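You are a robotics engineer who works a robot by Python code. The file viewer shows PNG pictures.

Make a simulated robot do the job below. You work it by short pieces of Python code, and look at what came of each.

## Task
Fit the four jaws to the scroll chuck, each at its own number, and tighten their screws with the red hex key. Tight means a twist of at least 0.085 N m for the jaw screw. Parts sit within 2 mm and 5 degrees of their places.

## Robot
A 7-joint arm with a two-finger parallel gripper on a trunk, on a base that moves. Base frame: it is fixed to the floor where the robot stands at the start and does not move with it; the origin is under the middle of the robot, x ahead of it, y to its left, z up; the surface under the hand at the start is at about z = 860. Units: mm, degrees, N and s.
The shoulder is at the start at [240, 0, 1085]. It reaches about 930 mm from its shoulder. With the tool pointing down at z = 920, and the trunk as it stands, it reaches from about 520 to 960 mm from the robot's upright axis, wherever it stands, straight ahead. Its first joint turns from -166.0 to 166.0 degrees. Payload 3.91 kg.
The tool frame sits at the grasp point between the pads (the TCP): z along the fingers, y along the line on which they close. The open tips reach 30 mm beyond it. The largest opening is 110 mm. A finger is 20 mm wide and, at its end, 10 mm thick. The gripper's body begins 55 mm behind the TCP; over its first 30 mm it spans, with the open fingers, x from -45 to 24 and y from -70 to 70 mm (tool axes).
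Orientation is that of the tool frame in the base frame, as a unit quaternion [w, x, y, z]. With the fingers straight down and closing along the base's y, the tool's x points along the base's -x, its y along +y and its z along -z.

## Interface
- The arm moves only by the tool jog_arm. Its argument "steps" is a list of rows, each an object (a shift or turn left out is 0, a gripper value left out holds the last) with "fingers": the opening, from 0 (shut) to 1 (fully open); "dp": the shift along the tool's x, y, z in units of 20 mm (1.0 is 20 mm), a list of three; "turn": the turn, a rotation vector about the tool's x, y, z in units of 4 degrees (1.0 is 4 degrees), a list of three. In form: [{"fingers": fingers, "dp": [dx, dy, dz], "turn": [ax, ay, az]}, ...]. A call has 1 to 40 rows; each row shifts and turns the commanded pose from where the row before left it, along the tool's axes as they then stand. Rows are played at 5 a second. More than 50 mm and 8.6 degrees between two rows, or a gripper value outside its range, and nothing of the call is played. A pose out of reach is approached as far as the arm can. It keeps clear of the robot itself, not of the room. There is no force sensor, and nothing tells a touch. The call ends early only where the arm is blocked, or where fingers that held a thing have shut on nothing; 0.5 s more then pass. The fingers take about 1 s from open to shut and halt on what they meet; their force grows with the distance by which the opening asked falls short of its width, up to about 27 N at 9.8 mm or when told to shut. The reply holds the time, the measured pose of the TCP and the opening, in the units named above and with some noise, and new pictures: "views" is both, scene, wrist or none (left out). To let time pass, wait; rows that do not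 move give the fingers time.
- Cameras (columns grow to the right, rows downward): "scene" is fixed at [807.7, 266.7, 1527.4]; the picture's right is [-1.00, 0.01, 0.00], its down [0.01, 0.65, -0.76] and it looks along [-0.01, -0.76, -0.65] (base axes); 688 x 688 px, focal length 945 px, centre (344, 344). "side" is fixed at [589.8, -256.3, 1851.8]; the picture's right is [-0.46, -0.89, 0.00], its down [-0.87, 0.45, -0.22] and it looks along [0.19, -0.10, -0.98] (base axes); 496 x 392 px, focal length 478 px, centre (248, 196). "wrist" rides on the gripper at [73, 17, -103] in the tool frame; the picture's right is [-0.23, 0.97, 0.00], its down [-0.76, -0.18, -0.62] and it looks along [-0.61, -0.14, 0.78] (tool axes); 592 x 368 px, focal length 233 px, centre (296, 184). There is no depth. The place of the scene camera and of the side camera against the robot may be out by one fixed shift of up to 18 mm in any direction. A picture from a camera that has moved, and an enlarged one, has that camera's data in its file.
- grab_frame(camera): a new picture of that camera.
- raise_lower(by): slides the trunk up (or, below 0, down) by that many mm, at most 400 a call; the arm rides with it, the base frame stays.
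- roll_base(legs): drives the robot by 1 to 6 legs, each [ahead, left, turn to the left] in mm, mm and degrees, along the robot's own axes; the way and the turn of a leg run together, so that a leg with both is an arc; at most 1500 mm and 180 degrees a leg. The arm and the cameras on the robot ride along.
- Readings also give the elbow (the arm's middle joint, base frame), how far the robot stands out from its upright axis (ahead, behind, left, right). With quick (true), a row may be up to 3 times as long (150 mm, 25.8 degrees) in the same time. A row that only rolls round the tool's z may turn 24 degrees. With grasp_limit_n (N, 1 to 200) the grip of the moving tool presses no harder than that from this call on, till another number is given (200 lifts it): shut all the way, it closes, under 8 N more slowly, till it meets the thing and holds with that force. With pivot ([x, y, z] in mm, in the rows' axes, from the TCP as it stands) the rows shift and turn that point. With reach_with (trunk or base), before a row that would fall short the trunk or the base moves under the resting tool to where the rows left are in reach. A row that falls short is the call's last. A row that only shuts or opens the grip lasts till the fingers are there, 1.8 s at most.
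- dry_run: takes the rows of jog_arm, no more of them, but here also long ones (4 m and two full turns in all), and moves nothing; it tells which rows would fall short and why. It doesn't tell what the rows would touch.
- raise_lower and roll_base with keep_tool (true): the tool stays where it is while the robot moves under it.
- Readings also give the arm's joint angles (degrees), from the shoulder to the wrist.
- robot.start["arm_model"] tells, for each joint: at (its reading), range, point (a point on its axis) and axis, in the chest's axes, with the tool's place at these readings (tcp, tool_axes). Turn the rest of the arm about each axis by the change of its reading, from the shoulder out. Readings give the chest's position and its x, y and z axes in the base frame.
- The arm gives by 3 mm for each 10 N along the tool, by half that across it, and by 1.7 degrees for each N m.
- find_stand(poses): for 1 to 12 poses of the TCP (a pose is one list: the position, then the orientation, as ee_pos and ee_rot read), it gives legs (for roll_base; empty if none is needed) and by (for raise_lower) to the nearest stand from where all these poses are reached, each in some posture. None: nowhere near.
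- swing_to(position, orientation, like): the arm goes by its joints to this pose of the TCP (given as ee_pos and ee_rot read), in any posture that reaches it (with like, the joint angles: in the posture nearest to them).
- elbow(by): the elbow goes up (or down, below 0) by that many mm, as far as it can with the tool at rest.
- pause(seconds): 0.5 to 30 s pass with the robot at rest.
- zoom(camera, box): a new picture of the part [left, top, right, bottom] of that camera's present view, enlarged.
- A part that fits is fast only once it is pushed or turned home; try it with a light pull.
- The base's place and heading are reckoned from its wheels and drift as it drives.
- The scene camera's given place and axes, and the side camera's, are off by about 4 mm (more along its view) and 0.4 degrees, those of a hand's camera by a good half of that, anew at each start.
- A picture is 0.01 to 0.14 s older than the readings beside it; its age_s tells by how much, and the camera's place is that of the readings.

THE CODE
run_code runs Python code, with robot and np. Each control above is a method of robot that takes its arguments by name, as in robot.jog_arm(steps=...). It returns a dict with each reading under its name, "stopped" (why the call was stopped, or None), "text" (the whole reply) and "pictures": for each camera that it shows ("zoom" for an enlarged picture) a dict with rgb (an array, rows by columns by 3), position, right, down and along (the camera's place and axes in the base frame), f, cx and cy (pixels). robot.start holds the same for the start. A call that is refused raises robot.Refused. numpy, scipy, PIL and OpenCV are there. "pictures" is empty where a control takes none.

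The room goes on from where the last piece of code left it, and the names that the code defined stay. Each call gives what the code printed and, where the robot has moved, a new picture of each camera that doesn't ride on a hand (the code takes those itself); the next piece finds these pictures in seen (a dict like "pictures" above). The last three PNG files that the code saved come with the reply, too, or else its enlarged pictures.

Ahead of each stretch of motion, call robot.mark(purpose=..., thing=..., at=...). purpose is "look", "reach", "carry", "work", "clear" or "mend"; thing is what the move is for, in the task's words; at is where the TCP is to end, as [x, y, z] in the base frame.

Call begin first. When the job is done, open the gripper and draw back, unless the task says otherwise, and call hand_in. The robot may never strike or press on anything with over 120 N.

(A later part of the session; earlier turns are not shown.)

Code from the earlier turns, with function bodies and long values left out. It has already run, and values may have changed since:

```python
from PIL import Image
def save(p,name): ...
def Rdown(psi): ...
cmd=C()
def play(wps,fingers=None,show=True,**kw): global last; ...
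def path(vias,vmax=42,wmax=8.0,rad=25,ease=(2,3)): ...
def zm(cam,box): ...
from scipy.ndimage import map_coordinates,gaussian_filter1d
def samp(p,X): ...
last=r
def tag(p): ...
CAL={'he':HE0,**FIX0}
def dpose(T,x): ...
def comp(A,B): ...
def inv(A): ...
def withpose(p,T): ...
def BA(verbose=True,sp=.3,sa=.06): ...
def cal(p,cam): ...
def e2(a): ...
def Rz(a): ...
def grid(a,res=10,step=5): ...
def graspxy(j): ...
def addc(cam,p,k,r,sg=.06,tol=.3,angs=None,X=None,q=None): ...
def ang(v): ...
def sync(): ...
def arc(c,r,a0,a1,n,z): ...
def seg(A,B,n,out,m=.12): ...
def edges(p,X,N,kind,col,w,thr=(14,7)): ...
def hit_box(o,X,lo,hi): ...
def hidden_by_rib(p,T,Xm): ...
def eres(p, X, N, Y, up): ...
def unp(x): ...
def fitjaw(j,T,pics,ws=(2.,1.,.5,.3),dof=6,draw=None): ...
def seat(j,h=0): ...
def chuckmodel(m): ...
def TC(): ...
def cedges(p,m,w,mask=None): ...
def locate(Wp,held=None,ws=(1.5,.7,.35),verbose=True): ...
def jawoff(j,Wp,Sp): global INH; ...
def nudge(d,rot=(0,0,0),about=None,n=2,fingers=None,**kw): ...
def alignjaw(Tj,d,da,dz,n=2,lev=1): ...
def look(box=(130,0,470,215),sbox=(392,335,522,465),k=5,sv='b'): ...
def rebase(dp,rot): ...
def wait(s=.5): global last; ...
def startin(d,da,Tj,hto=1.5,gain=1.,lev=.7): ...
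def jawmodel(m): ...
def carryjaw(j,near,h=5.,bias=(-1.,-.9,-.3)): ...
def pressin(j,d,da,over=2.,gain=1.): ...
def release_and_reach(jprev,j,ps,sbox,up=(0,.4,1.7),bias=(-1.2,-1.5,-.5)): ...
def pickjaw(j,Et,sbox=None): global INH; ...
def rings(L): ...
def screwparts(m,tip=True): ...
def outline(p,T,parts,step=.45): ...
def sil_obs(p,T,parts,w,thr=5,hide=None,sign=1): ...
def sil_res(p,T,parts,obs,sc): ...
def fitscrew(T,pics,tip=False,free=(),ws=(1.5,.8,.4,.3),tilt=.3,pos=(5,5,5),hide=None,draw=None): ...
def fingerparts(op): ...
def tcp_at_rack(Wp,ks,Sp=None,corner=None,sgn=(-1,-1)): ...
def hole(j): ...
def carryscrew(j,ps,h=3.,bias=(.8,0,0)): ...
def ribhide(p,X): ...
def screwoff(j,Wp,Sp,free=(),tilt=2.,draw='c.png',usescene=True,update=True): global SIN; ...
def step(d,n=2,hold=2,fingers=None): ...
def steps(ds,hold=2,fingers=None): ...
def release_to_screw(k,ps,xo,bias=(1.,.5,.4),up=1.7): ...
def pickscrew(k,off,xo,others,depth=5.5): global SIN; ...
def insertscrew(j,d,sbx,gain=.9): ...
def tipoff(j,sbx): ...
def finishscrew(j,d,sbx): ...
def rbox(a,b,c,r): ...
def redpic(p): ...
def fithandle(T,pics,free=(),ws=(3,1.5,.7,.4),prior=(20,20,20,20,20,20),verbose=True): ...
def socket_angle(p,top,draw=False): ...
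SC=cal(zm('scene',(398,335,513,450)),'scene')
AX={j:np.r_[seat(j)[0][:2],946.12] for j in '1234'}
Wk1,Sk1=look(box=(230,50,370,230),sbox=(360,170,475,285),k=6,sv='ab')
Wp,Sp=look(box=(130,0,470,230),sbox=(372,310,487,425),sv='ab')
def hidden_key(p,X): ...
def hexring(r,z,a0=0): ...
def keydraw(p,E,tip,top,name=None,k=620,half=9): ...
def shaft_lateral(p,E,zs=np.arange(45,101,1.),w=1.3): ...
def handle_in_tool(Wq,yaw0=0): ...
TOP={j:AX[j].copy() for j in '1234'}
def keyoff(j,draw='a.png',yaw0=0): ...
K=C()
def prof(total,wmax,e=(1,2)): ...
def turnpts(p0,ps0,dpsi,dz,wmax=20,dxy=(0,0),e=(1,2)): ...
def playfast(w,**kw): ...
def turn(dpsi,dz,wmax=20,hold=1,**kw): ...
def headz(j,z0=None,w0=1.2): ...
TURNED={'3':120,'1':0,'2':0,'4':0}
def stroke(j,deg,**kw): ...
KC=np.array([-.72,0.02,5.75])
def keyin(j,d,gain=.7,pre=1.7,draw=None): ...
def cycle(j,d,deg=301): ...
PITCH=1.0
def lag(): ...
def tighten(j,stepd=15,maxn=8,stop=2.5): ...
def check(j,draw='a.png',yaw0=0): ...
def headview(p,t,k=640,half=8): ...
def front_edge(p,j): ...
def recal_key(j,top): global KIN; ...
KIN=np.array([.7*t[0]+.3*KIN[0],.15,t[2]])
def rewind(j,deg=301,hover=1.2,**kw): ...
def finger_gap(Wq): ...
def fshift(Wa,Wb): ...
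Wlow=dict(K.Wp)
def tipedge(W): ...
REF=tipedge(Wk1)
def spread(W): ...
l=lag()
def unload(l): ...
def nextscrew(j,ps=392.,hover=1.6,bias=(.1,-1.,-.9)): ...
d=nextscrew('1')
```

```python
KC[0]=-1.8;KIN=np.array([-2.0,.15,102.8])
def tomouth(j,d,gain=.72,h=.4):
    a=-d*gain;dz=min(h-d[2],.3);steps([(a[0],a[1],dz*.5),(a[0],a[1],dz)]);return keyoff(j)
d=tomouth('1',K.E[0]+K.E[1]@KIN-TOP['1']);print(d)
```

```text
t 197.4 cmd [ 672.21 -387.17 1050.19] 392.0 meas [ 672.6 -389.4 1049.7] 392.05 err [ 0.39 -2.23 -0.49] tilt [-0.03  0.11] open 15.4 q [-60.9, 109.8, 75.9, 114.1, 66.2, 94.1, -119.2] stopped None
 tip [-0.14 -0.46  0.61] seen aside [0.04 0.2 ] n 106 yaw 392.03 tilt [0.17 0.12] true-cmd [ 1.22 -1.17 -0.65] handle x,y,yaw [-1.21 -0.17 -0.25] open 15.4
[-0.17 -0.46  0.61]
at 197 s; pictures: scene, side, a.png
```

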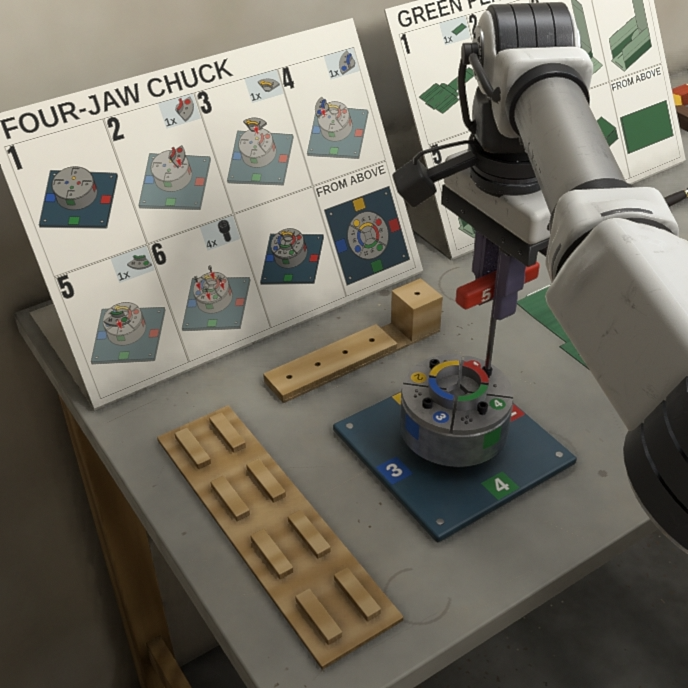

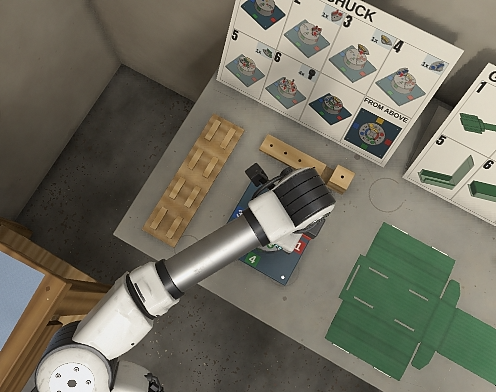

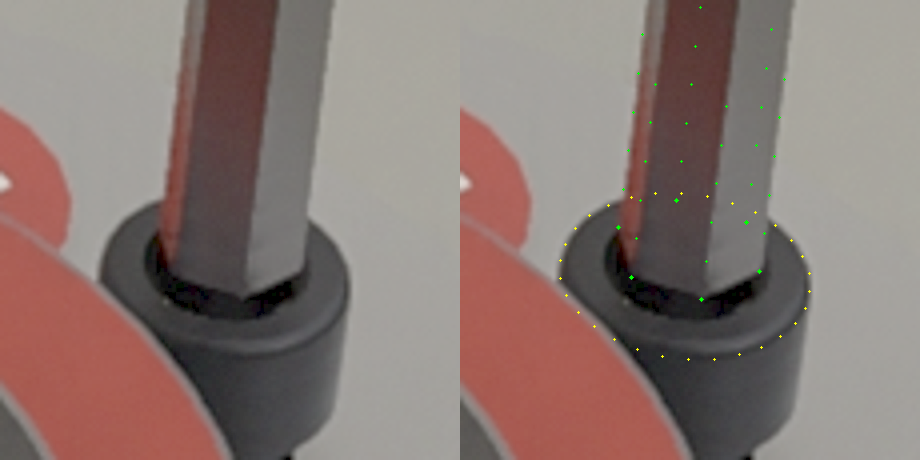

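```python
K.free=np.array([.2,-1,-1.])
def cycle(j,d,end=112.,back=301):
    if np.linalg.norm(d[:2])>1.0: d=tomouth(j,d)
    d=keyin(j,d,gain=.6,pre=1.7)
    if d[2]>-2.9: print('NOT SEATED');keydraw(K.ps,K.E,KIN,TOP[j],'a.png',k=460);return d,False
    first=TURNED[j]==0;stroke(j,cmd.psi-end);TURNED[j]-=0 if first else 1
    if last['stopped']: return d,False
    check(j,None);TOP[j][2]=AX[j][2]+.03-TURNED[j]/360
    if abs(K.tipz+3.47-TOP[j][2])>.5 or K.h[2]<-.8: print('UNEXPECTED');return d,False
    return rewind(j,back,hover=1.0),True
for i in range(2):
    d,ok=cycle('1',d);print(d)
    if not ok: break
```

```text
t 198.5 cmd [ 672.32 -386.9  1044.48] 392.0 meas [ 671.8 -388.5 1045.7] 392.27 err [-0.52 -1.6   1.22] tilt [ 0.28 -0.16] open 15.4 q [-61.3, 109.5, 76.2, 114.9, 66.9, 93.4, -119.4] stopped None
 tip [-0.21 -0.22 -3.56] seen aside [-0.04  0.15] n 106 yaw 392.06 tilt [ 0.54 -0.21] true-cmd [ 0.36 -0.61  0.89] handle x,y,yaw [-1.19 -0.16 -0.22] open 15.4
 depth 3.556916137430335
t 202.2 cmd [ 669.81 -386.29 1043.7 ] 112.0 meas [ 669.9 -388.2 1044.3] 112.33 err [ 0.09 -1.91  0.6 ] tilt [0.16 0.03] open 15.4 q [-58.7, 100.7, 71.2, 115.2, 72.1, 101.9, 157.0] stopped None
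 tip [-0.42  0.22 -3.69] seen aside [-0.43 -0.18] n 112 yaw 112.18 tilt [0.2  0.13] true-cmd [ 0.76 -0.78  0.79] handle x,y,yaw [-1.2  -0.18 -0.09] open 15.4
 screw top [ 672.25 -388.86  945.42] tilt [ 0. -0.] {} n [28] mad 0.013
 screw 1 turned 280.0 head 945.42 expected 945.37 by key 945.12
t 206.1 cmd [ 671.8  -386.39 1049.94] 413.0 meas [ 671.3 -387.3 1048.9] 413.23 err [-0.5  -0.91 -1.04] tilt [0.1  0.05] open 15.4 q [-61.6, 110.8, 76.5, 114.6, 65.6, 93.0, -139.9] stopped None
 tip [-1.11  0.82  0.73] seen aside [-0.06  0.12] n 112 yaw 413.12 tilt [0.16 0.18] true-cmd [ 0.14 -0.29 -1.03] handle x,y,yaw [-0.94 -0.01 -0.08] open 15.4
[-1.05  0.81  0.73]
t 207.0 cmd [ 672.56 -386.97 1049.61] 413.0 meas [ 672.4 -389.5 1047.5] 413.23 err [-0.16 -2.53 -2.11] tilt [0.1  0.05] open 15.4 q [-61.3, 110.8, 76.7, 114.4, 65.7, 92.9, -139.8] stopped None
 tip [-0.1  -0.33 -0.14] seen aside [0.07 0.14] n 112 yaw 413.04 tilt [0.15 0.19] true-cmd [ 0.41 -0.87 -1.57] handle x,y,yaw [-0.95 -0.02 -0.07] open 15.4
t 208.1 cmd [ 672.66 -386.78 1044.65] 413.0 meas [ 673.2 -386.6 1043.9] 413.13 err [ 0.54  0.18 -0.75] tilt [-0.1  -0.05] open 15.4 q [-61.5, 110.4, 77.1, 114.5, 66.0, 92.6, -139.6] stopped None
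 tip [ 0.11  0.38 -3.67] seen aside [0.07 0.15] n 112 yaw 413.02 tilt [-0.02  0.09] true-cmd [ 0.82 -0.17 -0.14] handle x,y,yaw [-0.95 -0.02 -0.06] open 15.4
 depth 3.6712647695918577
t 211.9 cmd [ 670.69 -386.67 1043.81] 112.0 meas [ 671.4 -388.6 1043.3] 112.18 err [ 0.71 -1.93 -0.51] tilt [0.19 0.29] open 15.4 q [-58.0, 99.7, 70.8, 115.0, 72.9, 103.2, 156.6] stopped None
 tip [-0.12  0.5  -3.72] seen aside [-0.2  -0.17] n 112 yaw 112.29 tilt [0.18 0.52] true-cmd [ 0.24 -0.84 -0.18] handle x,y,yaw [-1.22 -0.16 -0.06] open 15.4
 screw top [ 672.25 -388.86  944.57] tilt [ 0. -0.] {} n [28] mad 0.013
 screw 1 turned 580.0 head 944.57 expected 944.54 by key 944.25
t 215.7 cmd [ 672.67 -386.77 1049.08] 413.0 meas [ 672.6 -387.6 1045.2] 413.33 err [-0.07 -0.83 -3.88] tilt [-0.05  0.1 ] open 15.4 q [-61.1, 109.7, 76.2, 114.4, 66.3, 93.8, -140.3] stopped None
 tip [-0.35  0.07 -0.4 ] seen aside [0.36 0.44] n 112 yaw 413.19 tilt [0.08 0.19] true-cmd [ 0.16 -0.66 -2.14] handle x,y,yaw [-1.24 -0.2   0.01] open 15.4
[-0.71  0.15 -0.4 ]
at 216 s; pictures: scene, side, a.png
```

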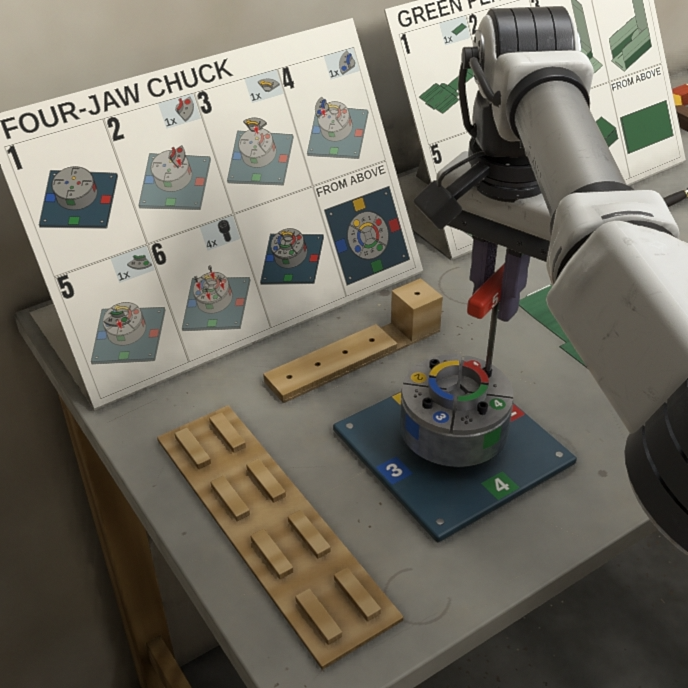

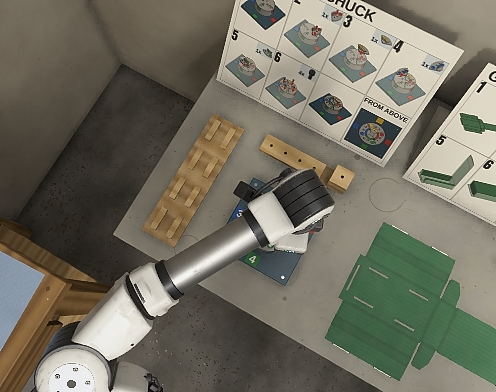

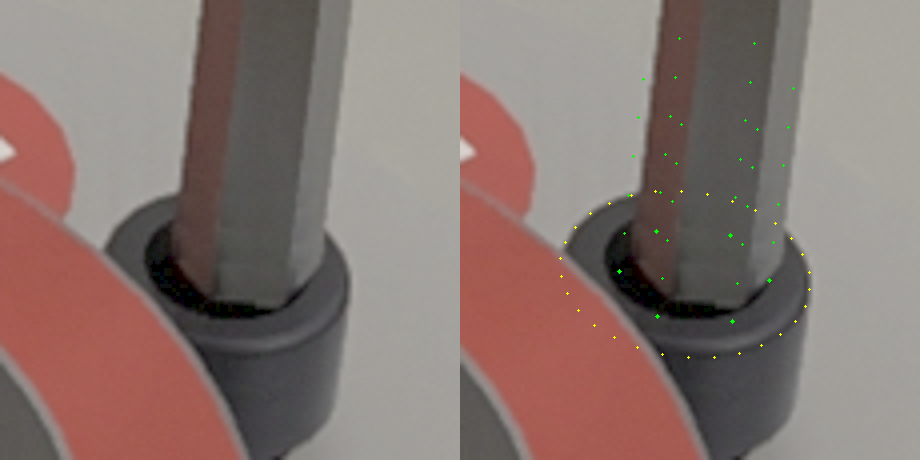

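```python
KIN=np.array([-2.15,.15,102.55]);K.free[2]=-1.6;d[2]+=.25
for i in range(2):
    d,ok=cycle('1',d);print(d)
    if not ok: break
```

```text
t 216.8 cmd [ 673.1  -386.86 1044.13] 413.0 meas [ 671.6 -387.8 1043.1] 413.34 err [-1.5  -0.94 -1.03] tilt [0.15 0.21] open 15.4 q [-61.0, 109.7, 76.7, 114.6, 66.8, 93.5, -140.5] stopped None
 tip [ 0.27  0.11 -3.45] seen aside [0.31 0.37] n 112 yaw 413.18 tilt [0.34 0.37] true-cmd [-0.01 -0.73 -0.48] handle x,y,yaw [-1.23 -0.2   0.01] open 15.4
 depth 3.446441449673898
t 220.6 cmd [ 670.98 -386.73 1043.3 ] 112.0 meas [ 670.7 -388.8 1043.7] 112.02 err [-0.28 -2.07  0.4 ] tilt [-0.29  0.19] open 15.4 q [-58.8, 102.2, 72.6, 114.6, 71.0, 100.6, 157.9] stopped None
 tip [-0.48  0.1  -3.48] seen aside [-0.47 -0.6 ] n 112 yaw 111.99 tilt [-0.39  0.49] true-cmd [ 0.54 -0.96 -0.51] handle x,y,yaw [-1.24 -0.2  -0.04] open 15.4
 screw top [ 672.25 -388.86  943.75] tilt [ 0. -0.] {} n [28] mad 0.013
 screw 1 turned 880.0 head 943.75 expected 943.71 by key 943.65
t 224.5 cmd [ 673.11 -386.86 1048.84] 413.0 meas [ 673.  -387.7 1045. ] 413.23 err [-0.11 -0.84 -3.84] tilt [-0.21  0.15] open 15.4 q [-61.7, 111.7, 77.9, 114.3, 65.0, 91.6, -139.2] stopped None
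 tip [ 0.23  0.08 -0.53] seen aside [-0.12 -0.  ] n 112 yaw 413.18 tilt [-0.16  0.17] true-cmd [ 0.81 -0.41 -3.11] handle x,y,yaw [-0.96 -0.02 -0.03] open 15.4
[ 0.35  0.05 -0.53]
t 225.6 cmd [ 672.91 -386.89 1044.27] 413.0 meas [ 673.  -386.4 1042.2] 413.08 err [ 0.09  0.49 -2.07] tilt [0. 0.] open 15.4 q [-61.8, 111.6, 78.1, 114.8, 65.4, 91.2, -139.3] stopped None
 tip [-0.06  0.37 -3.46] seen aside [-0.11 -0.02] n 112 yaw 413.09 tilt [0.03 0.14] true-cmd [ 0.41 -0.05 -1.47] handle x,y,yaw [-0.96 -0.02 -0.04] open 15.4
 depth 3.457673436305299
t 229.4 cmd [ 670.79 -386.76 1043.43] 112.0 meas [ 670.2 -388.2 1042.2] 112.18 err [-0.59 -1.44 -1.23] tilt [-0.06  0.32] open 15.4 q [-58.6, 100.9, 71.7, 115.0, 72.1, 101.7, 157.2] stopped None
 tip [-0.29  0.18 -3.48] seen aside [-0.3  -0.32] n 112 yaw 112.18 tilt [-0.04  0.41] true-cmd [ 0.29 -0.73 -1.48] handle x,y,yaw [-1.25 -0.19 -0.03] open 15.4
 screw top [ 672.25 -388.86  942.99] tilt [ 0. -0.] {} n [16] mad 0.009
 screw 1 turned 1180.0 head 942.99 expected 942.87 by key 942.82
t 233.3 cmd [ 672.92 -386.88 1048.18] 413.0 meas [ 671.8 -387.8 1044.6] 413.23 err [-1.12 -0.92 -3.58] tilt [0.05 0.15] open 15.4 q [-61.3, 110.0, 76.7, 114.7, 66.4, 93.1, -140.3] stopped None
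 tip [-0.32  0.31 -0.62] seen aside [0.04 0.15] n 112 yaw 413.2 tilt [0.2  0.25] true-cmd [-0.18 -0.3  -3.37] handle x,y,yaw [-1.   -0.03 -0.02] open 15.4
[-0.36  0.32 -0.62]
at 233 s; pictures: scene, side, a.png
```

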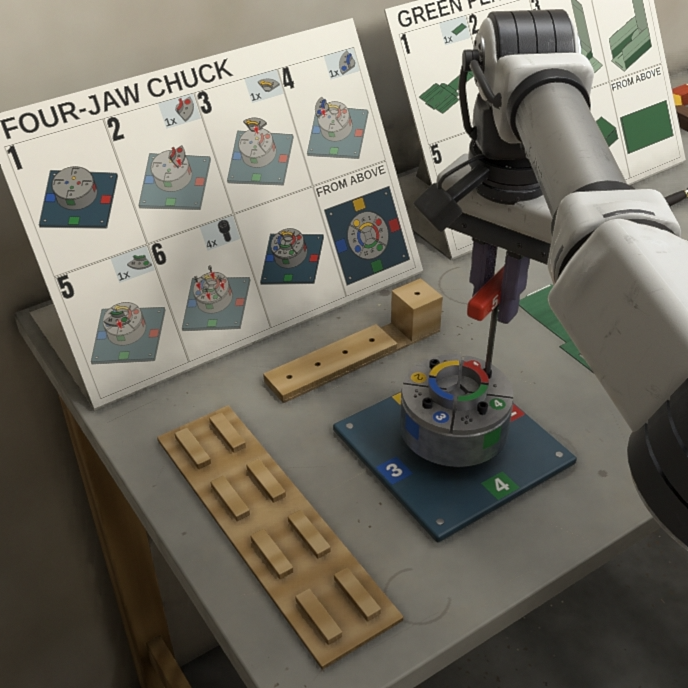

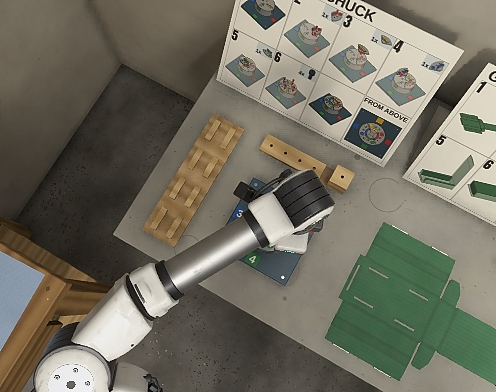

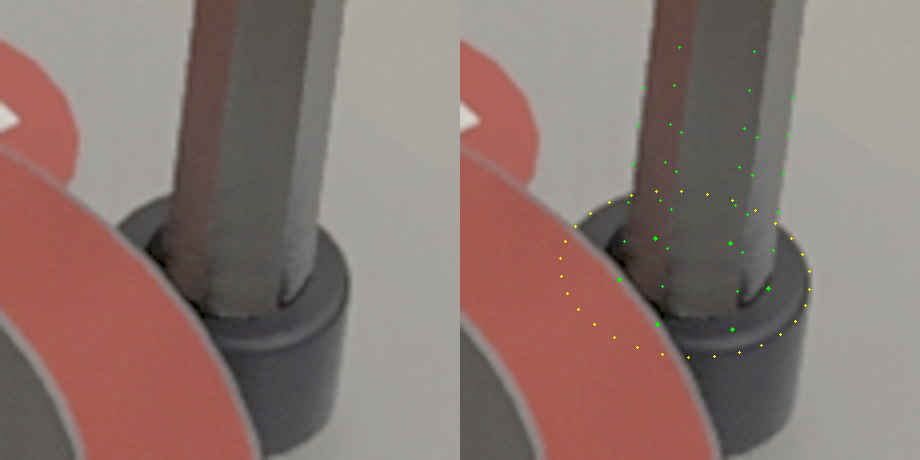

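```python
def rewind(j,deg=301,hover=.9,pre=2.0):
    up=pre+3.45+3.2;p=cmd.p.copy();ps=cmd.psi
    w=[(p+[0,0,up*.45],ps+.5),(p+[0,0,up],ps+.5)];w+=turnpts(w[-1][0],ps+.5,deg-.5,0,wmax=23.5,e=(1,1));q,ps=w[-1]
    w+=[(q-[0,0,3.2-hover],ps)]*3;playfast(w);return keyoff(j)
def final(j,d):
    if np.linalg.norm(d[:2])>1.0: d=tomouth(j,d)
    d=keyin(j,d,gain=.6,pre=1.5)
    assert d[2]<-2.9
    turn(-(1435-TURNED[j]+1),-(1435-TURNED[j])/360,hold=0);TURNED[j]=1435;l=lag()
    assert l<.6 and not last['stopped']
    turn(-30,-.06,wmax=8,hold=0,grasp_limit_n=10);TURNED[j]+=30;l=lag()
    for i in range(4):
        if l>3.4 or last['stopped']: break
        s=10 if l<1.1 else 5 if l<2.2 else 3
        turn(-s,0,wmax=5,hold=1);TURNED[j]+=s;l=lag()
    check(j,yaw0=-l);print('spread',spread(K.Wp),'screw angle',TURNED[j]-l);return l
l=final('1',d)
```

```text
t 234.4 cmd [ 673.14 -387.07 1043.9 ] 413.0 meas [ 672.8 -388.6 1041.6] 413.13 err [-0.34 -1.53 -2.3 ] tilt [0.15 0.46] open 15.4 q [-60.9, 110.0, 77.3, 114.7, 66.7, 93.0, -140.4] stopped None
 tip [ 0.13  0.12 -3.41] seen aside [0.11 0.19] n 112 yaw 413.18 tilt [0.3  0.59] true-cmd [-0.13 -0.91 -1.87] handle x,y,yaw [-1.28 -0.22  0.02] open 15.4
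 depth 3.4051744944371194
t 237.9 cmd [ 669.93 -388.18 1043.19] 157.0 meas [ 671.  -389.3 1041.5] 157.51 err [ 1.07 -1.12 -1.69] tilt [-0.54  0.22] open 15.4 q [-59.5, 104.8, 74.1, 114.7, 69.3, 97.9, 113.3] stopped None
   opening 15.4 handle [-1.22 -0.16 -0.14]
t 239.4 cmd [ 670.55 -387.25 1043.13] 127.0 meas [ 670.3 -387.7 1041. ] 127.9 err [-0.25 -0.45 -2.13] tilt [-0.05  0.15] open 15.7 q [-59.1, 103.0, 73.1, 115.0, 70.8, 99.5, 142.2] stopped None
   opening 15.7 handle [-1.29 -0.17 -0.71]
t 240.5 cmd [ 670.85 -387.03 1043.13] 117.0 meas [ 671.  -387.5 1040.3] 117.9 err [ 0.15 -0.47 -2.83] tilt [-0.06 -0.1 ] open 15.8 q [-59.0, 101.7, 72.3, 115.1, 71.6, 100.6, 151.9] stopped None
   opening 15.8 handle [-1.3  -0.17 -1.  ]
t 241.9 cmd [ 671.19 -386.87 1043.13] 107.0 meas [ 671.3 -387.6 1040.2] 108.07 err [ 0.11 -0.73 -2.93] tilt [-0.19  0.13] open 16.6 q [-58.6, 100.5, 71.6, 115.0, 72.2, 101.8, 161.5] stopped None
   opening 16.6 handle [-0.77  0.05 -3.25]
t 242.8 cmd [ 671.3  -386.83 1043.13] 104.0 meas [ 671.4 -387.8 1040.1] 105.27 err [ 0.1  -0.97 -3.03] tilt [-0.25  0.05] open 17.4 q [-58.5, 100.1, 71.4, 114.9, 72.4, 102.1, 164.2] stopped None
   opening 17.4 handle [-0.48  0.1  -5.4 ]
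 tip [-0.21 -0.74 -3.77] seen aside [-0.02 -0.14] n 112 yaw 105.09 tilt [-0.24  0.12] true-cmd [ 0.48 -0.95 -2.14] handle x,y,yaw [-0.47  0.09 -5.39] open 17.4
 screw top [ 672.25 -388.86  942.25] tilt [ 0. -0.] {} n [15] mad 0.01
 screw 1 turned 1488 head 942.25 expected 942.2 by key 941.86
spread 1.92 screw angle 1482.597044567464
at 243 s; pictures: scene, side, a.png
```

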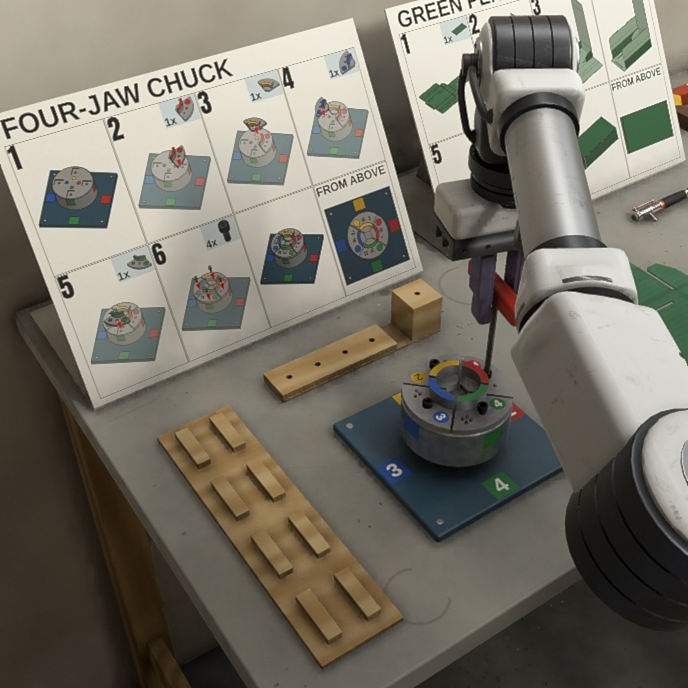

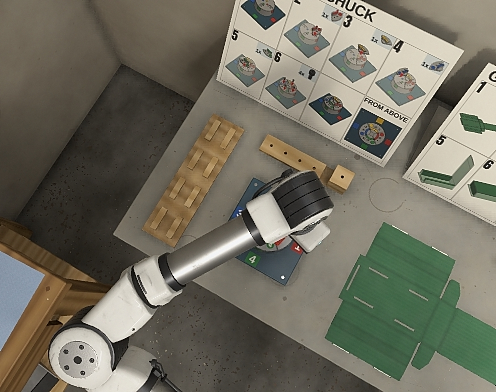

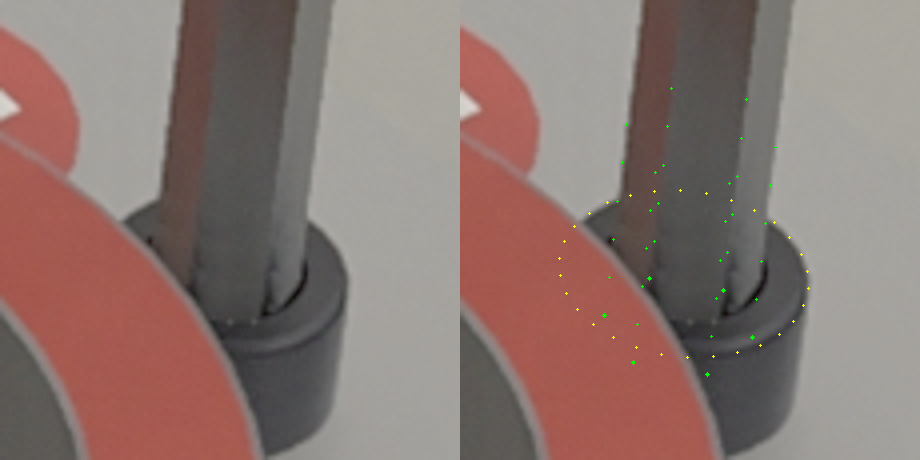

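```python
def nextscrew(jp,j,l,ps=392.,hover=1.5):
    global KIN
    t=recal_key(jp,942.14);bias=K.E[0]-cmd.p;bias[2]-=1.7;unload(l+.5);KIN=np.array([t[0],.15,t[2]])
    tgt=AX[j]+[0,0,hover]-Rdown(ps)@KIN
    robot.mark(purpose='carry',thing='red hex key',at=tgt.tolist());tgt=tgt-bias;c=cmd.p.copy();H=1063-bias[2];p0=cmd.psi
    w=[(c,p0)]+path([(c[0],c[1],c[2]+8,p0),(c[0],c[1],H,p0+.12*(ps-p0)),(tgt[0],tgt[1],H,ps-.05*(ps-p0)),(*tgt,ps)],rad=6,vmax=12,wmax=21,ease=(1,3))
    playfast(w+[w[-1]]*3,grasp_limit_n=200)
    robot.mark(purpose='work',thing='jaw screw',at=[float(AX[j][0]),float(AX[j][1]),1041.2])
    return keyoff(j)
d=nextscrew('1','4',l,ps=391.5);print(d)
```

```text
tip in tool by socket [ -1.49   0.54 102.31] was [ -2.15   0.15 102.55]
refused: row 3 steps farther than a row can; nothing moved
t 248.2 cmd [ 683.41 -338.89 1053.78] 391.5 meas [ 683.6 -341.3 1051.5] 391.69 err [ 0.19 -2.41 -2.28] tilt [-0.17  0.19] open 15.4 q [-69.1, 110.8, 75.3, 116.2, 64.8, 93.4, -113.0] stopped None
 tip [ 0.11 -0.53  2.77] seen aside [1.06 1.11] n 103 yaw 391.72 tilt [0.03 0.29] true-cmd [ 0.52 -1.99 -2.57] handle x,y,yaw [-0.91 -0.05 -0.2 ] open 15.4
[-0.93 -0.31  2.77]
at 248 s; pictures: scene, side, a.png
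```

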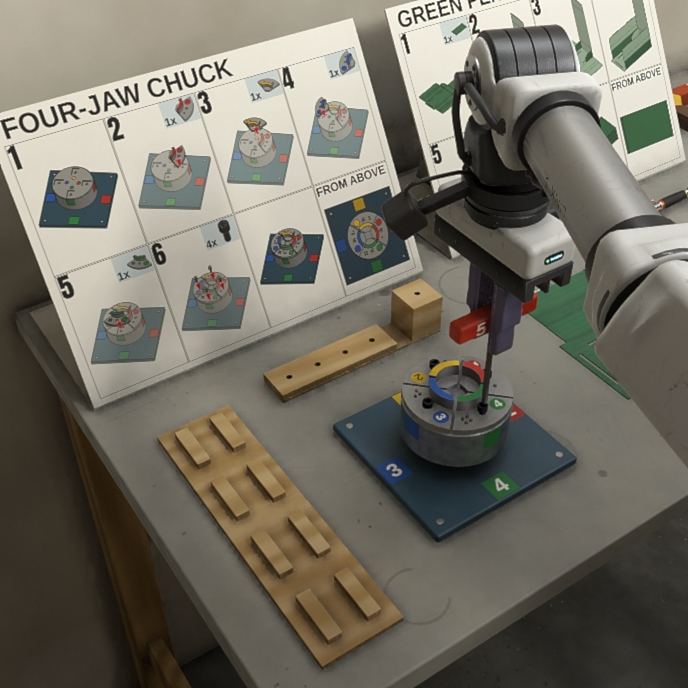

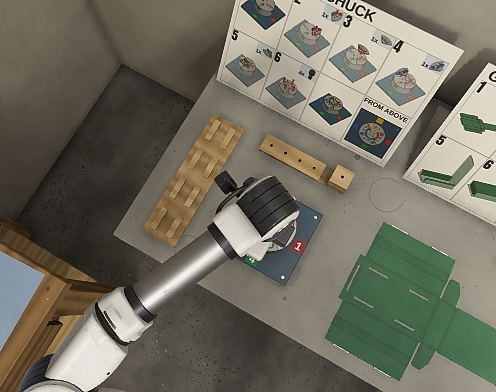

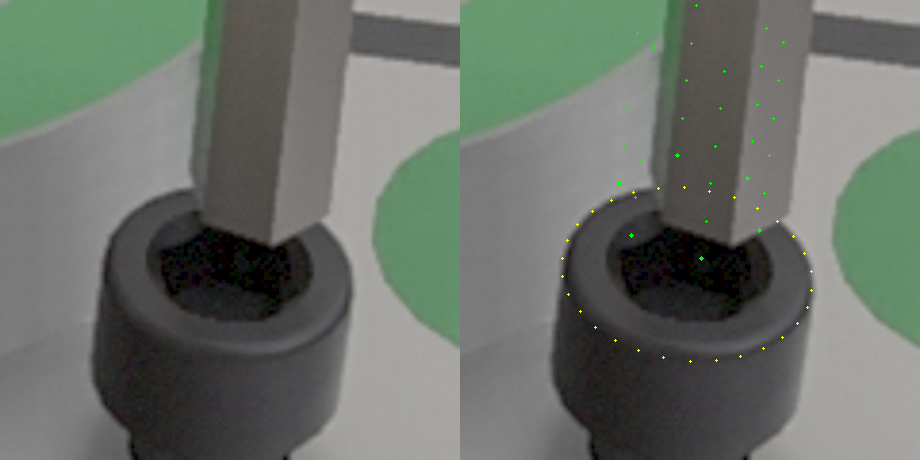

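```python
KIN=np.array([-2.6,-.1,102.3]);KC[0]=-1.6
d=tomouth('4',K.E[0]+K.E[1]@KIN-TOP['4']);print(d)
```

```text
t 249.1 cmd [ 684.11 -338.24 1051.4 ] 391.5 meas [ 684.9 -340.4 1047.1] 391.69 err [ 0.79 -2.16 -4.3 ] tilt [-0.14  0.08] open 15.4 q [-69.4, 110.5, 75.6, 116.4, 65.2, 93.1, -112.7] stopped None
 tip [-0.14  0.53 -0.52] seen aside [-0.03 -0.09] n 102 yaw 391.68 tilt [-0.02  0.13] true-cmd [ 0.74 -0.94 -3.49] handle x,y,yaw [-0.92 -0.03 -0.2 ] open 15.4
[-0.12  0.52 -0.52]
at 249 s; pictures: scene, side, a.png
```

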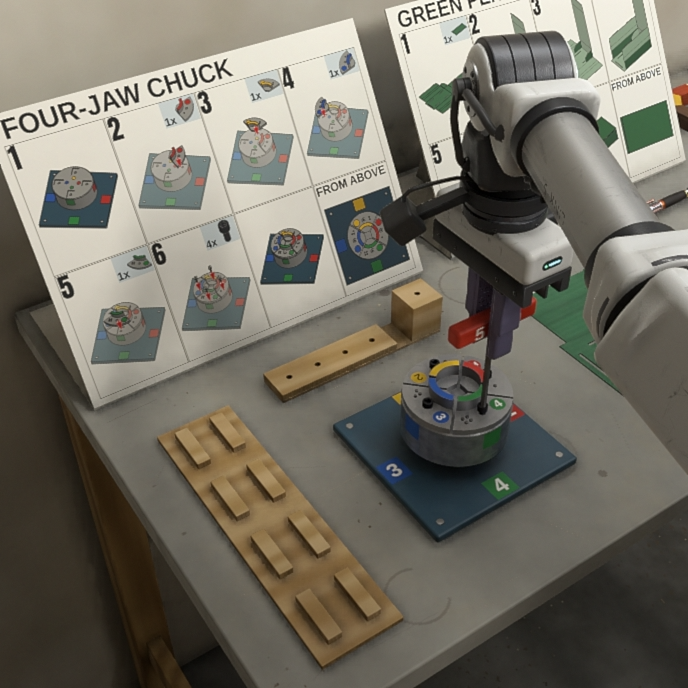

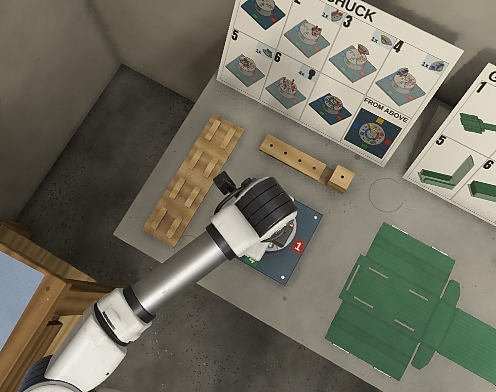

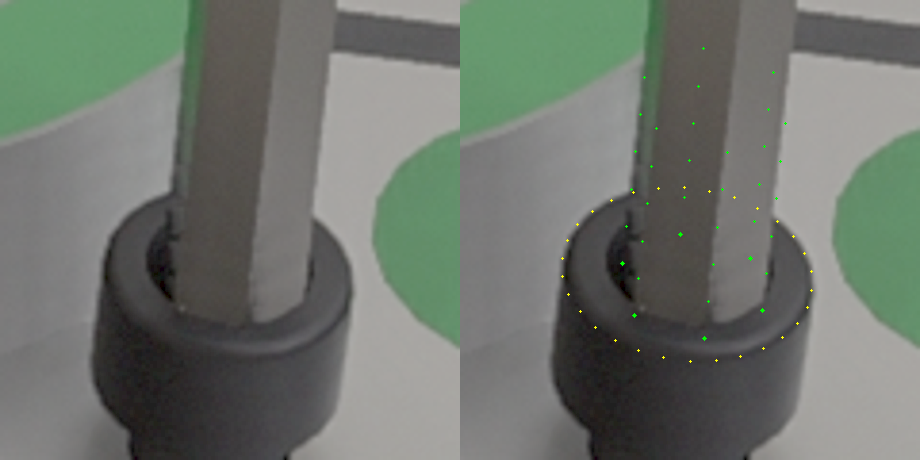

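```python
def rewind(j,deg=301,hover=.9,pre=2.0):
    up=pre+3.45+3.2;p=cmd.p.copy();ps=cmd.psi
    w=[(p+[0,0,up*.45],ps+.5),(p+[0,0,up],ps+.5)];w+=turnpts(w[-1][0],ps+.5,deg-.5,0,wmax=21,e=(1,1));q,ps=w[-1]
    w+=[(q-[0,0,3.2-hover],ps)]*3;playfast(w);return keyoff(j)
for i in range(2):
    d,ok=cycle('4',d,end=116.);print(d)
    if not ok: break
```

```text
t 250.2 cmd [ 684.18 -338.55 1046.81] 391.5 meas [ 684.2 -340.4 1043.9] 391.8 err [ 0.02 -1.85 -2.91] tilt [-0.06  0.22] open 15.4 q [-69.3, 110.3, 76.0, 116.7, 65.6, 92.8, -112.9] stopped None
 tip [-0.17 -0.05 -3.56] seen aside [-0.03 -0.08] n 102 yaw 391.7 tilt [0.13 0.12] true-cmd [ 0.39 -1.17 -1.95] handle x,y,yaw [-0.92 -0.03 -0.2 ] open 15.4
 depth 3.563298335832428
t 253.8 cmd [ 680.86 -337.45 1046.05] 116.0 meas [ 680.5 -338.3 1044. ] 116.3 err [-0.36 -0.85 -2.05] tilt [ 0.25 -0.02] open 15.4 q [-66.8, 100.6, 70.4, 117.7, 71.4, 101.8, 158.4] stopped None
 tip [ 0.16 -0.03 -3.67] seen aside [0.22 0.2 ] n 107 yaw 116.38 tilt [0.17 0.13] true-cmd [ 0.63 -1.2  -2.03] handle x,y,yaw [-0.94 -0.05 -0.18] open 15.4
 screw top [ 682.69 -340.75  945.14] tilt [ 0. -0.] {} n [45] mad 0.036
 screw 4 turned 275.5 head 945.14 expected 945.38 by key 945.14
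t 258.0 cmd [ 683.43 -337.69 1052.5 ] 417.0 meas [ 681.8 -338.1 1047.3] 417.23 err [-1.63 -0.41 -5.2 ] tilt [-0.21  0.15] open 15.4 q [-69.2, 108.7, 74.4, 116.8, 66.0, 94.8, -139.1] stopped None
 tip [-1.47  0.92  0.54] seen aside [0.13 0.15] n 112 yaw 417.22 tilt [-0.07  0.17] true-cmd [-0.58 -0.32 -4.27] handle x,y,yaw [-0.96 -0.09 -0.1 ] open 15.4
[-1.6   0.95  0.54]
t 258.9 cmd [ 684.58 -338.37 1052.36] 417.0 meas [ 683.4 -337.7 1048.5] 417.13 err [-1.18  0.67 -3.86] tilt [-0.21  0.15] open 15.4 q [-69.1, 108.8, 74.4, 116.6, 66.0, 94.9, -138.9] stopped None
 tip [-0.4   0.89  1.35] seen aside [0.16 0.14] n 112 yaw 417.11 tilt [-0.1  0.2] true-cmd [-0.62  0.29 -3.32] handle x,y,yaw [-0.96 -0.09 -0.1 ] open 15.4
t 260.0 cmd [ 684.91 -338.93 1045.91] 417.0 meas [ 684.7 -340.5 1044.1] 417.23 err [-0.21 -1.57 -1.81] tilt [-0.22  0.4 ] open 15.4 q [-68.6, 108.7, 75.2, 116.6, 66.5, 94.6, -139.1] stopped None
 tip [ 0.13 -0.19 -3.6 ] seen aside [0.23 0.15] n 112 yaw 417.14 tilt [-0.08  0.53] true-cmd [-0.45 -0.84 -1.82] handle x,y,yaw [-0.95 -0.09 -0.1 ] open 15.4
 depth 3.60175137230533
t 264.0 cmd [ 682.36 -338.67 1045.08] 116.0 meas [ 681.3 -340.2 1042.5] 116.4 err [-1.06 -1.53 -2.58] tilt [-0.37  0.5 ] open 15.4 q [-65.9, 99.8, 70.2, 116.9, 71.5, 103.2, 158.3] stopped None
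 tip [-0.3   0.13 -3.74] seen aside [-0.28 -0.44] n 106 yaw 116.18 tilt [-0.41  0.6 ] true-cmd [-0.31 -0.64 -1.94] handle x,y,yaw [-0.92 -0.06 -0.07] open 15.4
 screw top [ 682.69 -340.75  944.28] tilt [ 0. -0.] {} n [49] mad 0.039
 screw 4 turned 575.5 head 944.28 expected 944.55 by key 944.24
t 268.2 cmd [ 684.93 -338.92 1051.53] 417.0 meas [ 685.1 -340.7 1046.2] 417.39 err [ 0.17 -1.78 -5.33] tilt [-0.06  0.1 ] open 15.4 q [-69.5, 110.8, 76.0, 116.7, 65.1, 92.4, -138.3] stopped None
 tip [ 0.69 -1.23  0.09] seen aside [ 0.01 -0.01] n 112 yaw 417.23 tilt [0.1  0.09] true-cmd [-0.25 -1.1  -4.58] handle x,y,yaw [-0.93 -0.06 -0.03] open 15.4
[ 0.68 -1.23  0.09]
at 268 s; pictures: scene, side, a.png
```

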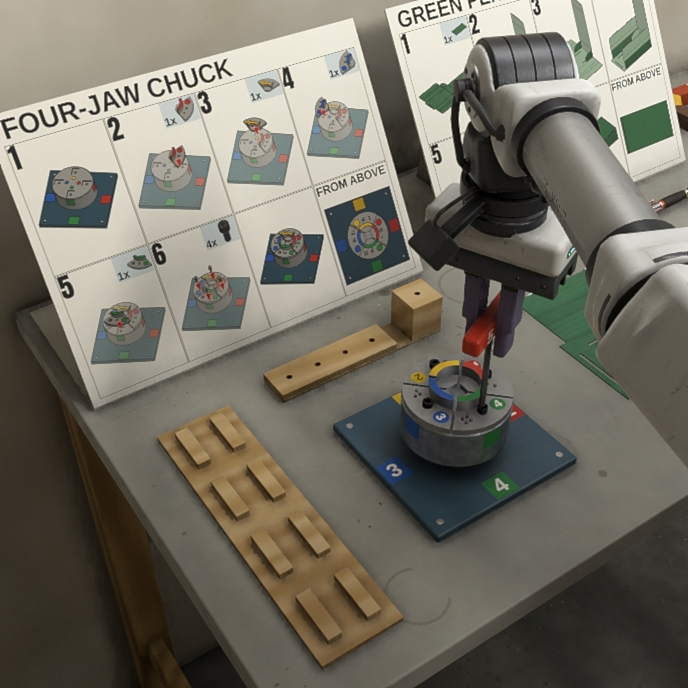

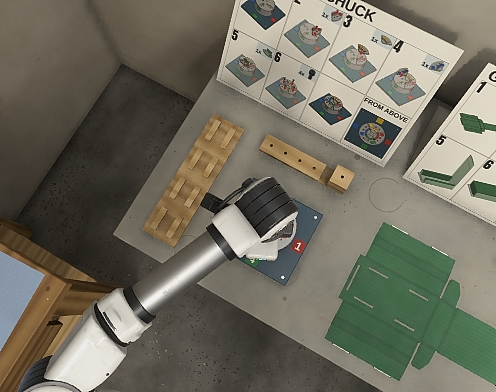

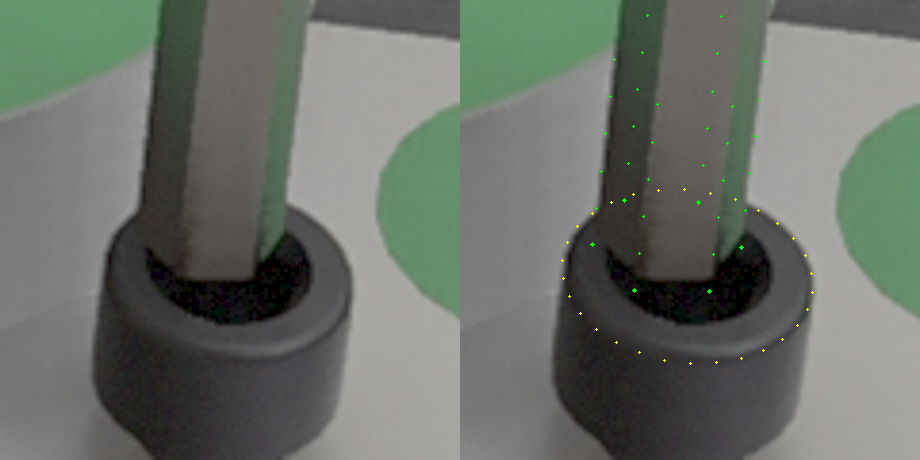

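```python
def sink(j,p,guess):
    """how far the head has sunk since the start, by matching its rim between two scene pictures"""
    v=SC['position']-AX[j];v[2]=0;v/=np.linalg.norm(v);pts=[]
    for a in list(range(100,131,3))+list(range(-130,-99,3))+list(range(-60,61,5)):
        pts.append([AX[j]+r*(Rz(a)@v) for r in np.arange(3.7,5.4,.05)])
    X=np.array(pts);ok=~ribhide(SC,(X-[0,0,guess+.5]).reshape(-1,3)).reshape(X.shape[:2]).any(1)&~ribhide(SC,X.reshape(-1,3)).reshape(X.shape[:2]).any(1);X=X[ok]
    def g(p,dz):
        G=gaussian_filter1d(np.log(samp(p,X-[0,0,dz]).mean(2)+8),2,axis=1,order=1);return G/np.linalg.norm(G)
    A=g(SC,0);D=guess+np.arange(-.6,.6,.01);s=[(A*g(p,x)).sum() for x in D];return round(float(D[np.argmax(s)]),2),round(float(max(s)),2),int(ok.sum())
print(front_edge(K.ps,'4'),940.14-TURNED['4']/360,sink('4',K.ps,TURNED['4']/360),TURNED['4']/360)
pa=cal(zm('scene',(398,335,513,450)),'scene');print(sink('3',pa,4),sink('1',pa,4),sink('2',pa,0));save(pa,'a.png')
```

```text
938.4599999999964 938.5413888888888 (1.61, 0.92, 47) 1.5986111111111112
(3.98, 0.97, 47) (3.99, 0.96, 20) (-0.01, 0.99, 34)
at 268 s; pictures: a.png
```

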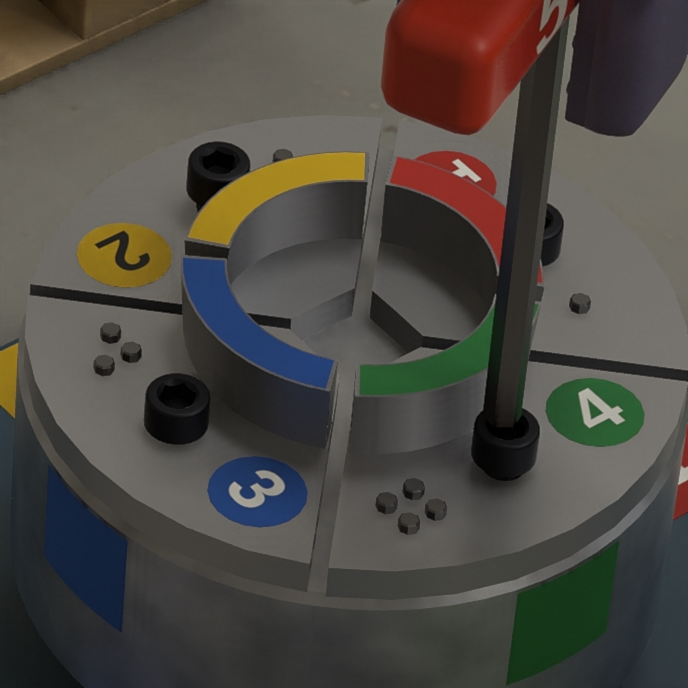

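```python
def check(j,draw='a.png',yaw0=0):
    zp=max(AX[j][2]+.03-TURNED[j]/360*PITCH,942.15);TOP[j][2]=zp;d=keyoff(j,draw=draw,yaw0=yaw0)
    K.tipz=d[2]+zp;print(' screw',j,'turned',TURNED[j],'sunk',sink(j,K.ps,min(TURNED[j]/360,4)),'expected',round(TURNED[j]/360,2),'key depth',round(-d[2],2));return d
KIN[2]=102.05;d[2]+=.25
for i in range(2):
    d,ok=cycle('4',d,end=116.);print(d)
    if not ok: break
```

```text
t 269.1 cmd [ 684.44 -338.03 1051.59] 417.0 meas [ 685.1 -340.7 1046.2] 417.39 err [ 0.66 -2.67 -5.39] tilt [-0.06  0.1 ] open 15.4 q [-69.5, 110.8, 76.0, 116.7, 65.2, 92.4, -138.2] stopped None
 tip [ 0.7  -1.26  0.32] seen aside [ 0.04 -0.03] n 112 yaw 417.15 tilt [0.11 0.09] true-cmd [ 0.25 -2.01 -4.66] handle x,y,yaw [-0.93 -0.06 -0.02] open 15.4
t 270.2 cmd [ 684.04 -337.28 1046.17] 417.0 meas [ 683.  -338.9 1043.2] 417.23 err [-1.04 -1.62 -2.97] tilt [ 0.21 -0.15] open 15.4 q [-69.9, 110.6, 76.2, 117.4, 65.6, 92.0, -138.4] stopped None
 tip [-0.01  0.38 -3.38] seen aside [ 0.   -0.05] n 112 yaw 417.17 tilt [0.32 0.03] true-cmd [-0.45 -1.01 -2.94] handle x,y,yaw [-0.92 -0.07 -0.03] open 15.4
 depth 3.37986233487743
t 274.0 cmd [ 681.49 -337.02 1045.34] 116.0 meas [ 681.  -338.7 1040.7] 116.15 err [-0.49 -1.68 -4.64] tilt [-0.13  0.22] open 15.4 q [-66.7, 101.2, 71.1, 117.4, 71.0, 101.4, 158.8] stopped None
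 tip [ 0.06  0.16 -3.47] seen aside [ 0.07 -0.06] n 106 yaw 116.06 tilt [-0.16  0.44] true-cmd [ 0.5  -1.98 -3.02] handle x,y,yaw [-0.97 -0.06 -0.09] open 15.4
 screw 4 turned 875.5 sunk (2.41, 0.95, 47) expected 2.43 key depth 3.47
t 278.3 cmd [ 684.06 -337.27 1051.79] 417.0 meas [ 682.7 -338.7 1045.8] 417.39 err [-1.36 -1.43 -5.99] tilt [-0.06  0.36] open 15.4 q [-69.3, 109.5, 75.2, 116.9, 66.0, 93.9, -138.9] stopped None
 tip [-0.58  1.09  0.67] seen aside [0.26 0.18] n 111 yaw 417.18 tilt [0.08 0.37] true-cmd [-0.6  -0.93 -5.33] handle x,y,yaw [-1.   -0.1  -0.03] open 15.4
[-0.84  1.14  0.67]
t 279.2 cmd [ 684.67 -338.09 1051.51] 417.0 meas [ 684.5 -340.  1046.3] 417.23 err [-0.17 -1.91 -5.21] tilt [-0.06  0.36] open 15.4 q [-69.2, 109.4, 75.3, 116.8, 66.0, 93.9, -138.6] stopped None
 tip [0.36 1.   0.51] seen aside [0.22 0.17] n 112 yaw 417.07 tilt [0.06 0.35] true-cmd [-0.23 -0.17 -5.22] handle x,y,yaw [-0.99 -0.1  -0.03] open 15.4
t 280.3 cmd [ 684.58 -338.72 1045.9 ] 417.0 meas [ 684.2 -339.1 1040.9] 417.23 err [-0.38 -0.38 -5.  ] tilt [-0.06  0.36] open 15.4 q [-69.0, 109.3, 75.8, 117.0, 66.4, 93.6, -138.9] stopped None
 tip [ 0.2   0.06 -3.41] seen aside [0.24 0.18] n 112 yaw 417.09 tilt [0.08 0.46] true-cmd [-0.32 -0.67 -3.52] handle x,y,yaw [-0.98 -0.09 -0.04] open 15.4
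 depth 3.4072783519379755
t 284.1 cmd [ 682.03 -338.46 1045.06] 116.0 meas [ 681.2 -339.3 1041.7] 116.4 err [-0.83 -0.84 -3.36] tilt [0.4  0.43] open 15.4 q [-66.2, 100.1, 70.6, 117.8, 72.0, 102.5, 158.0] stopped None
 tip [-0.29  0.27 -3.49] seen aside [-0.29 -0.38] n 106 yaw 116.23 tilt [0.27 0.68] true-cmd [-1.17 -0.85 -3.61] handle x,y,yaw [-0.97 -0.05 -0.05] open 15.4
 screw 4 turned 1175.5 sunk (3.25, 0.95, 47) expected 3.27 key depth 3.49
t 288.3 cmd [ 684.6  -338.71 1051.51] 417.0 meas [ 683.8 -339.9 1046.3] 417.23 err [-0.8  -1.19 -5.21] tilt [-0.16  0.05] open 15.4 q [-69.6, 111.5, 76.5, 116.7, 64.7, 91.8, -137.8] stopped None
 tip [ 0.09 -0.8   1.13] seen aside [0.07 0.04] n 112 yaw 417.07 tilt [-0.01  0.24] true-cmd [-0.31 -1.15 -5.44] handle x,y,yaw [-0.98 -0.08 -0.  ] open 15.4
[ 0.02 -0.79  1.13]
at 288 s; pictures: scene, side, a.png
```

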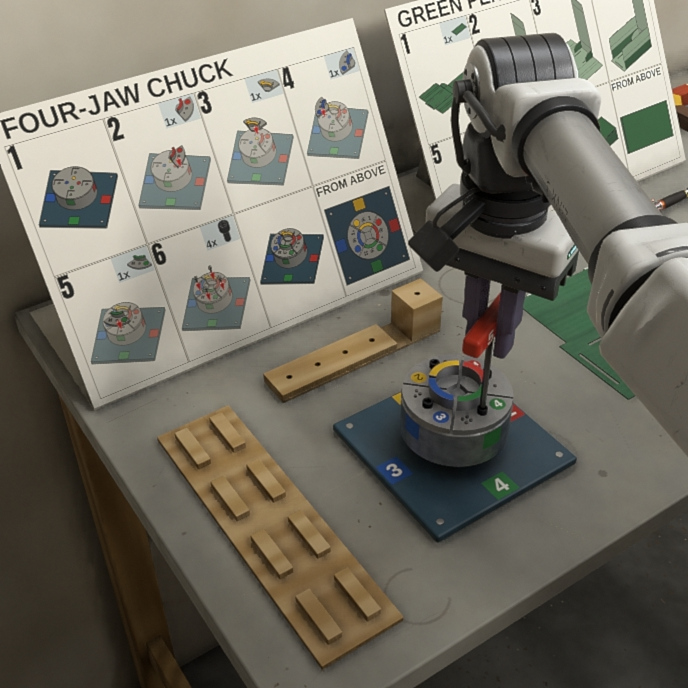

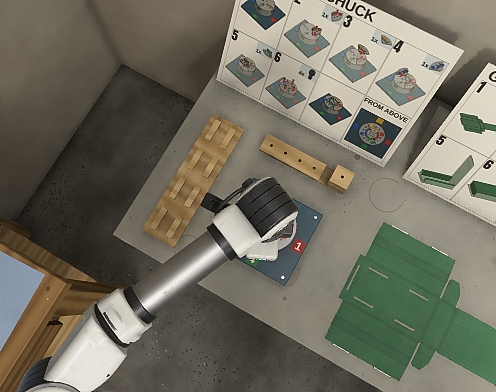

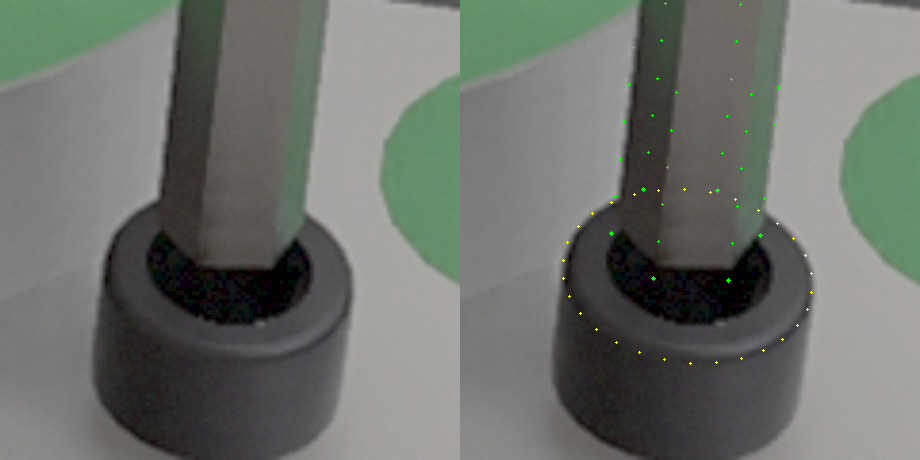

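```python
def final(j,d,F=9):
    if np.linalg.norm(d[:2])>1.15: d=tomouth(j,d)
    d=keyin(j,d,gain=.65,pre=1.5)
    assert d[2]<-2.9
    turn(-(1435-TURNED[j]+1),-(1435-TURNED[j])/360,hold=0);TURNED[j]=1435;l=lag()
    assert l<.6 and not last['stopped']
    turn(-38,-.06,wmax=8,hold=0,grasp_limit_n=F);TURNED[j]+=38;l=lag()
    for i in range(4):
        if l>2.9 or last['stopped']: break
        s=min(9 if l<1.3 else 5 if l<2.2 else 3,170-last['joint angles'][6])
        if s<1.5: print('wrist at its end');break
        turn(-s,0,wmax=5,hold=1);TURNED[j]+=s;l=lag()
    check(j,yaw0=-l);print('spread',spread(K.Wp),'screw angle',TURNED[j]-l);return l
l=final('4',d)
```

```text
t 289.5 cmd [ 684.59 -338.2  1045.49] 417.0 meas [ 684.9 -339.6 1040.2] 417.13 err [ 0.31 -1.4  -5.29] tilt [-0.06  0.36] open 15.4 q [-69.6, 111.3, 77.1, 117.0, 65.2, 91.5, -137.8] stopped None
 tip [ 0.16  0.4  -3.42] seen aside [0.13 0.06] n 112 yaw 417.0 tilt [-0.01  0.47] true-cmd [-0.22 -0.87 -3.95] handle x,y,yaw [-0.98 -0.09 -0.  ] open 15.4
 depth 3.4174182768446144
t 292.9 cmd [ 680.75 -339.2  1044.76] 156.5 meas [ 679.6 -340.8 1038.9] 156.68 err [-1.15 -1.6  -5.86] tilt [0.05 0.22] open 15.4 q [-67.6, 103.9, 72.8, 118.1, 69.8, 98.2, 118.8] stopped None
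   opening 15.4 handle [-1.02 -0.04 -0.04]
t 294.7 cmd [ 681.94 -337.99 1044.7 ] 118.5 meas [ 681.3 -338.  1039.8] 119.17 err [-0.64 -0.01 -4.9 ] tilt [ 0.2  -0.12] open 16.0 q [-67.4, 101.9, 71.6, 117.9, 70.7, 100.0, 156.0] stopped None
   opening 16.0 handle [-1.16 -0.01 -2.23]
t 295.6 cmd [ 682.06 -337.93 1044.7 ] 115.5 meas [ 681.7 -338.  1039.7] 116.15 err [-0.36 -0.07 -5.  ] tilt [-0.22 -0.13] open 16.6 q [-67.2, 101.4, 71.4, 117.6, 70.7, 100.6, 159.1] stopped None
   opening 16.6 handle [-1.17  0.01 -3.14]
 tip [-0.53  0.01 -3.79] seen aside [-0.46 -0.27] n 106 yaw 116.03 tilt [-0.24  0.09] true-cmd [-0.52 -0.59 -4.29] handle x,y,yaw [-1.15  0.02 -3.14] open 16.6
 screw 4 turned 1476 sunk (4.0, 0.94, 47) expected 4.1 key depth 3.79
spread 1.24 screw angle 1472.862530830679
at 296 s; pictures: scene, side, a.png
```

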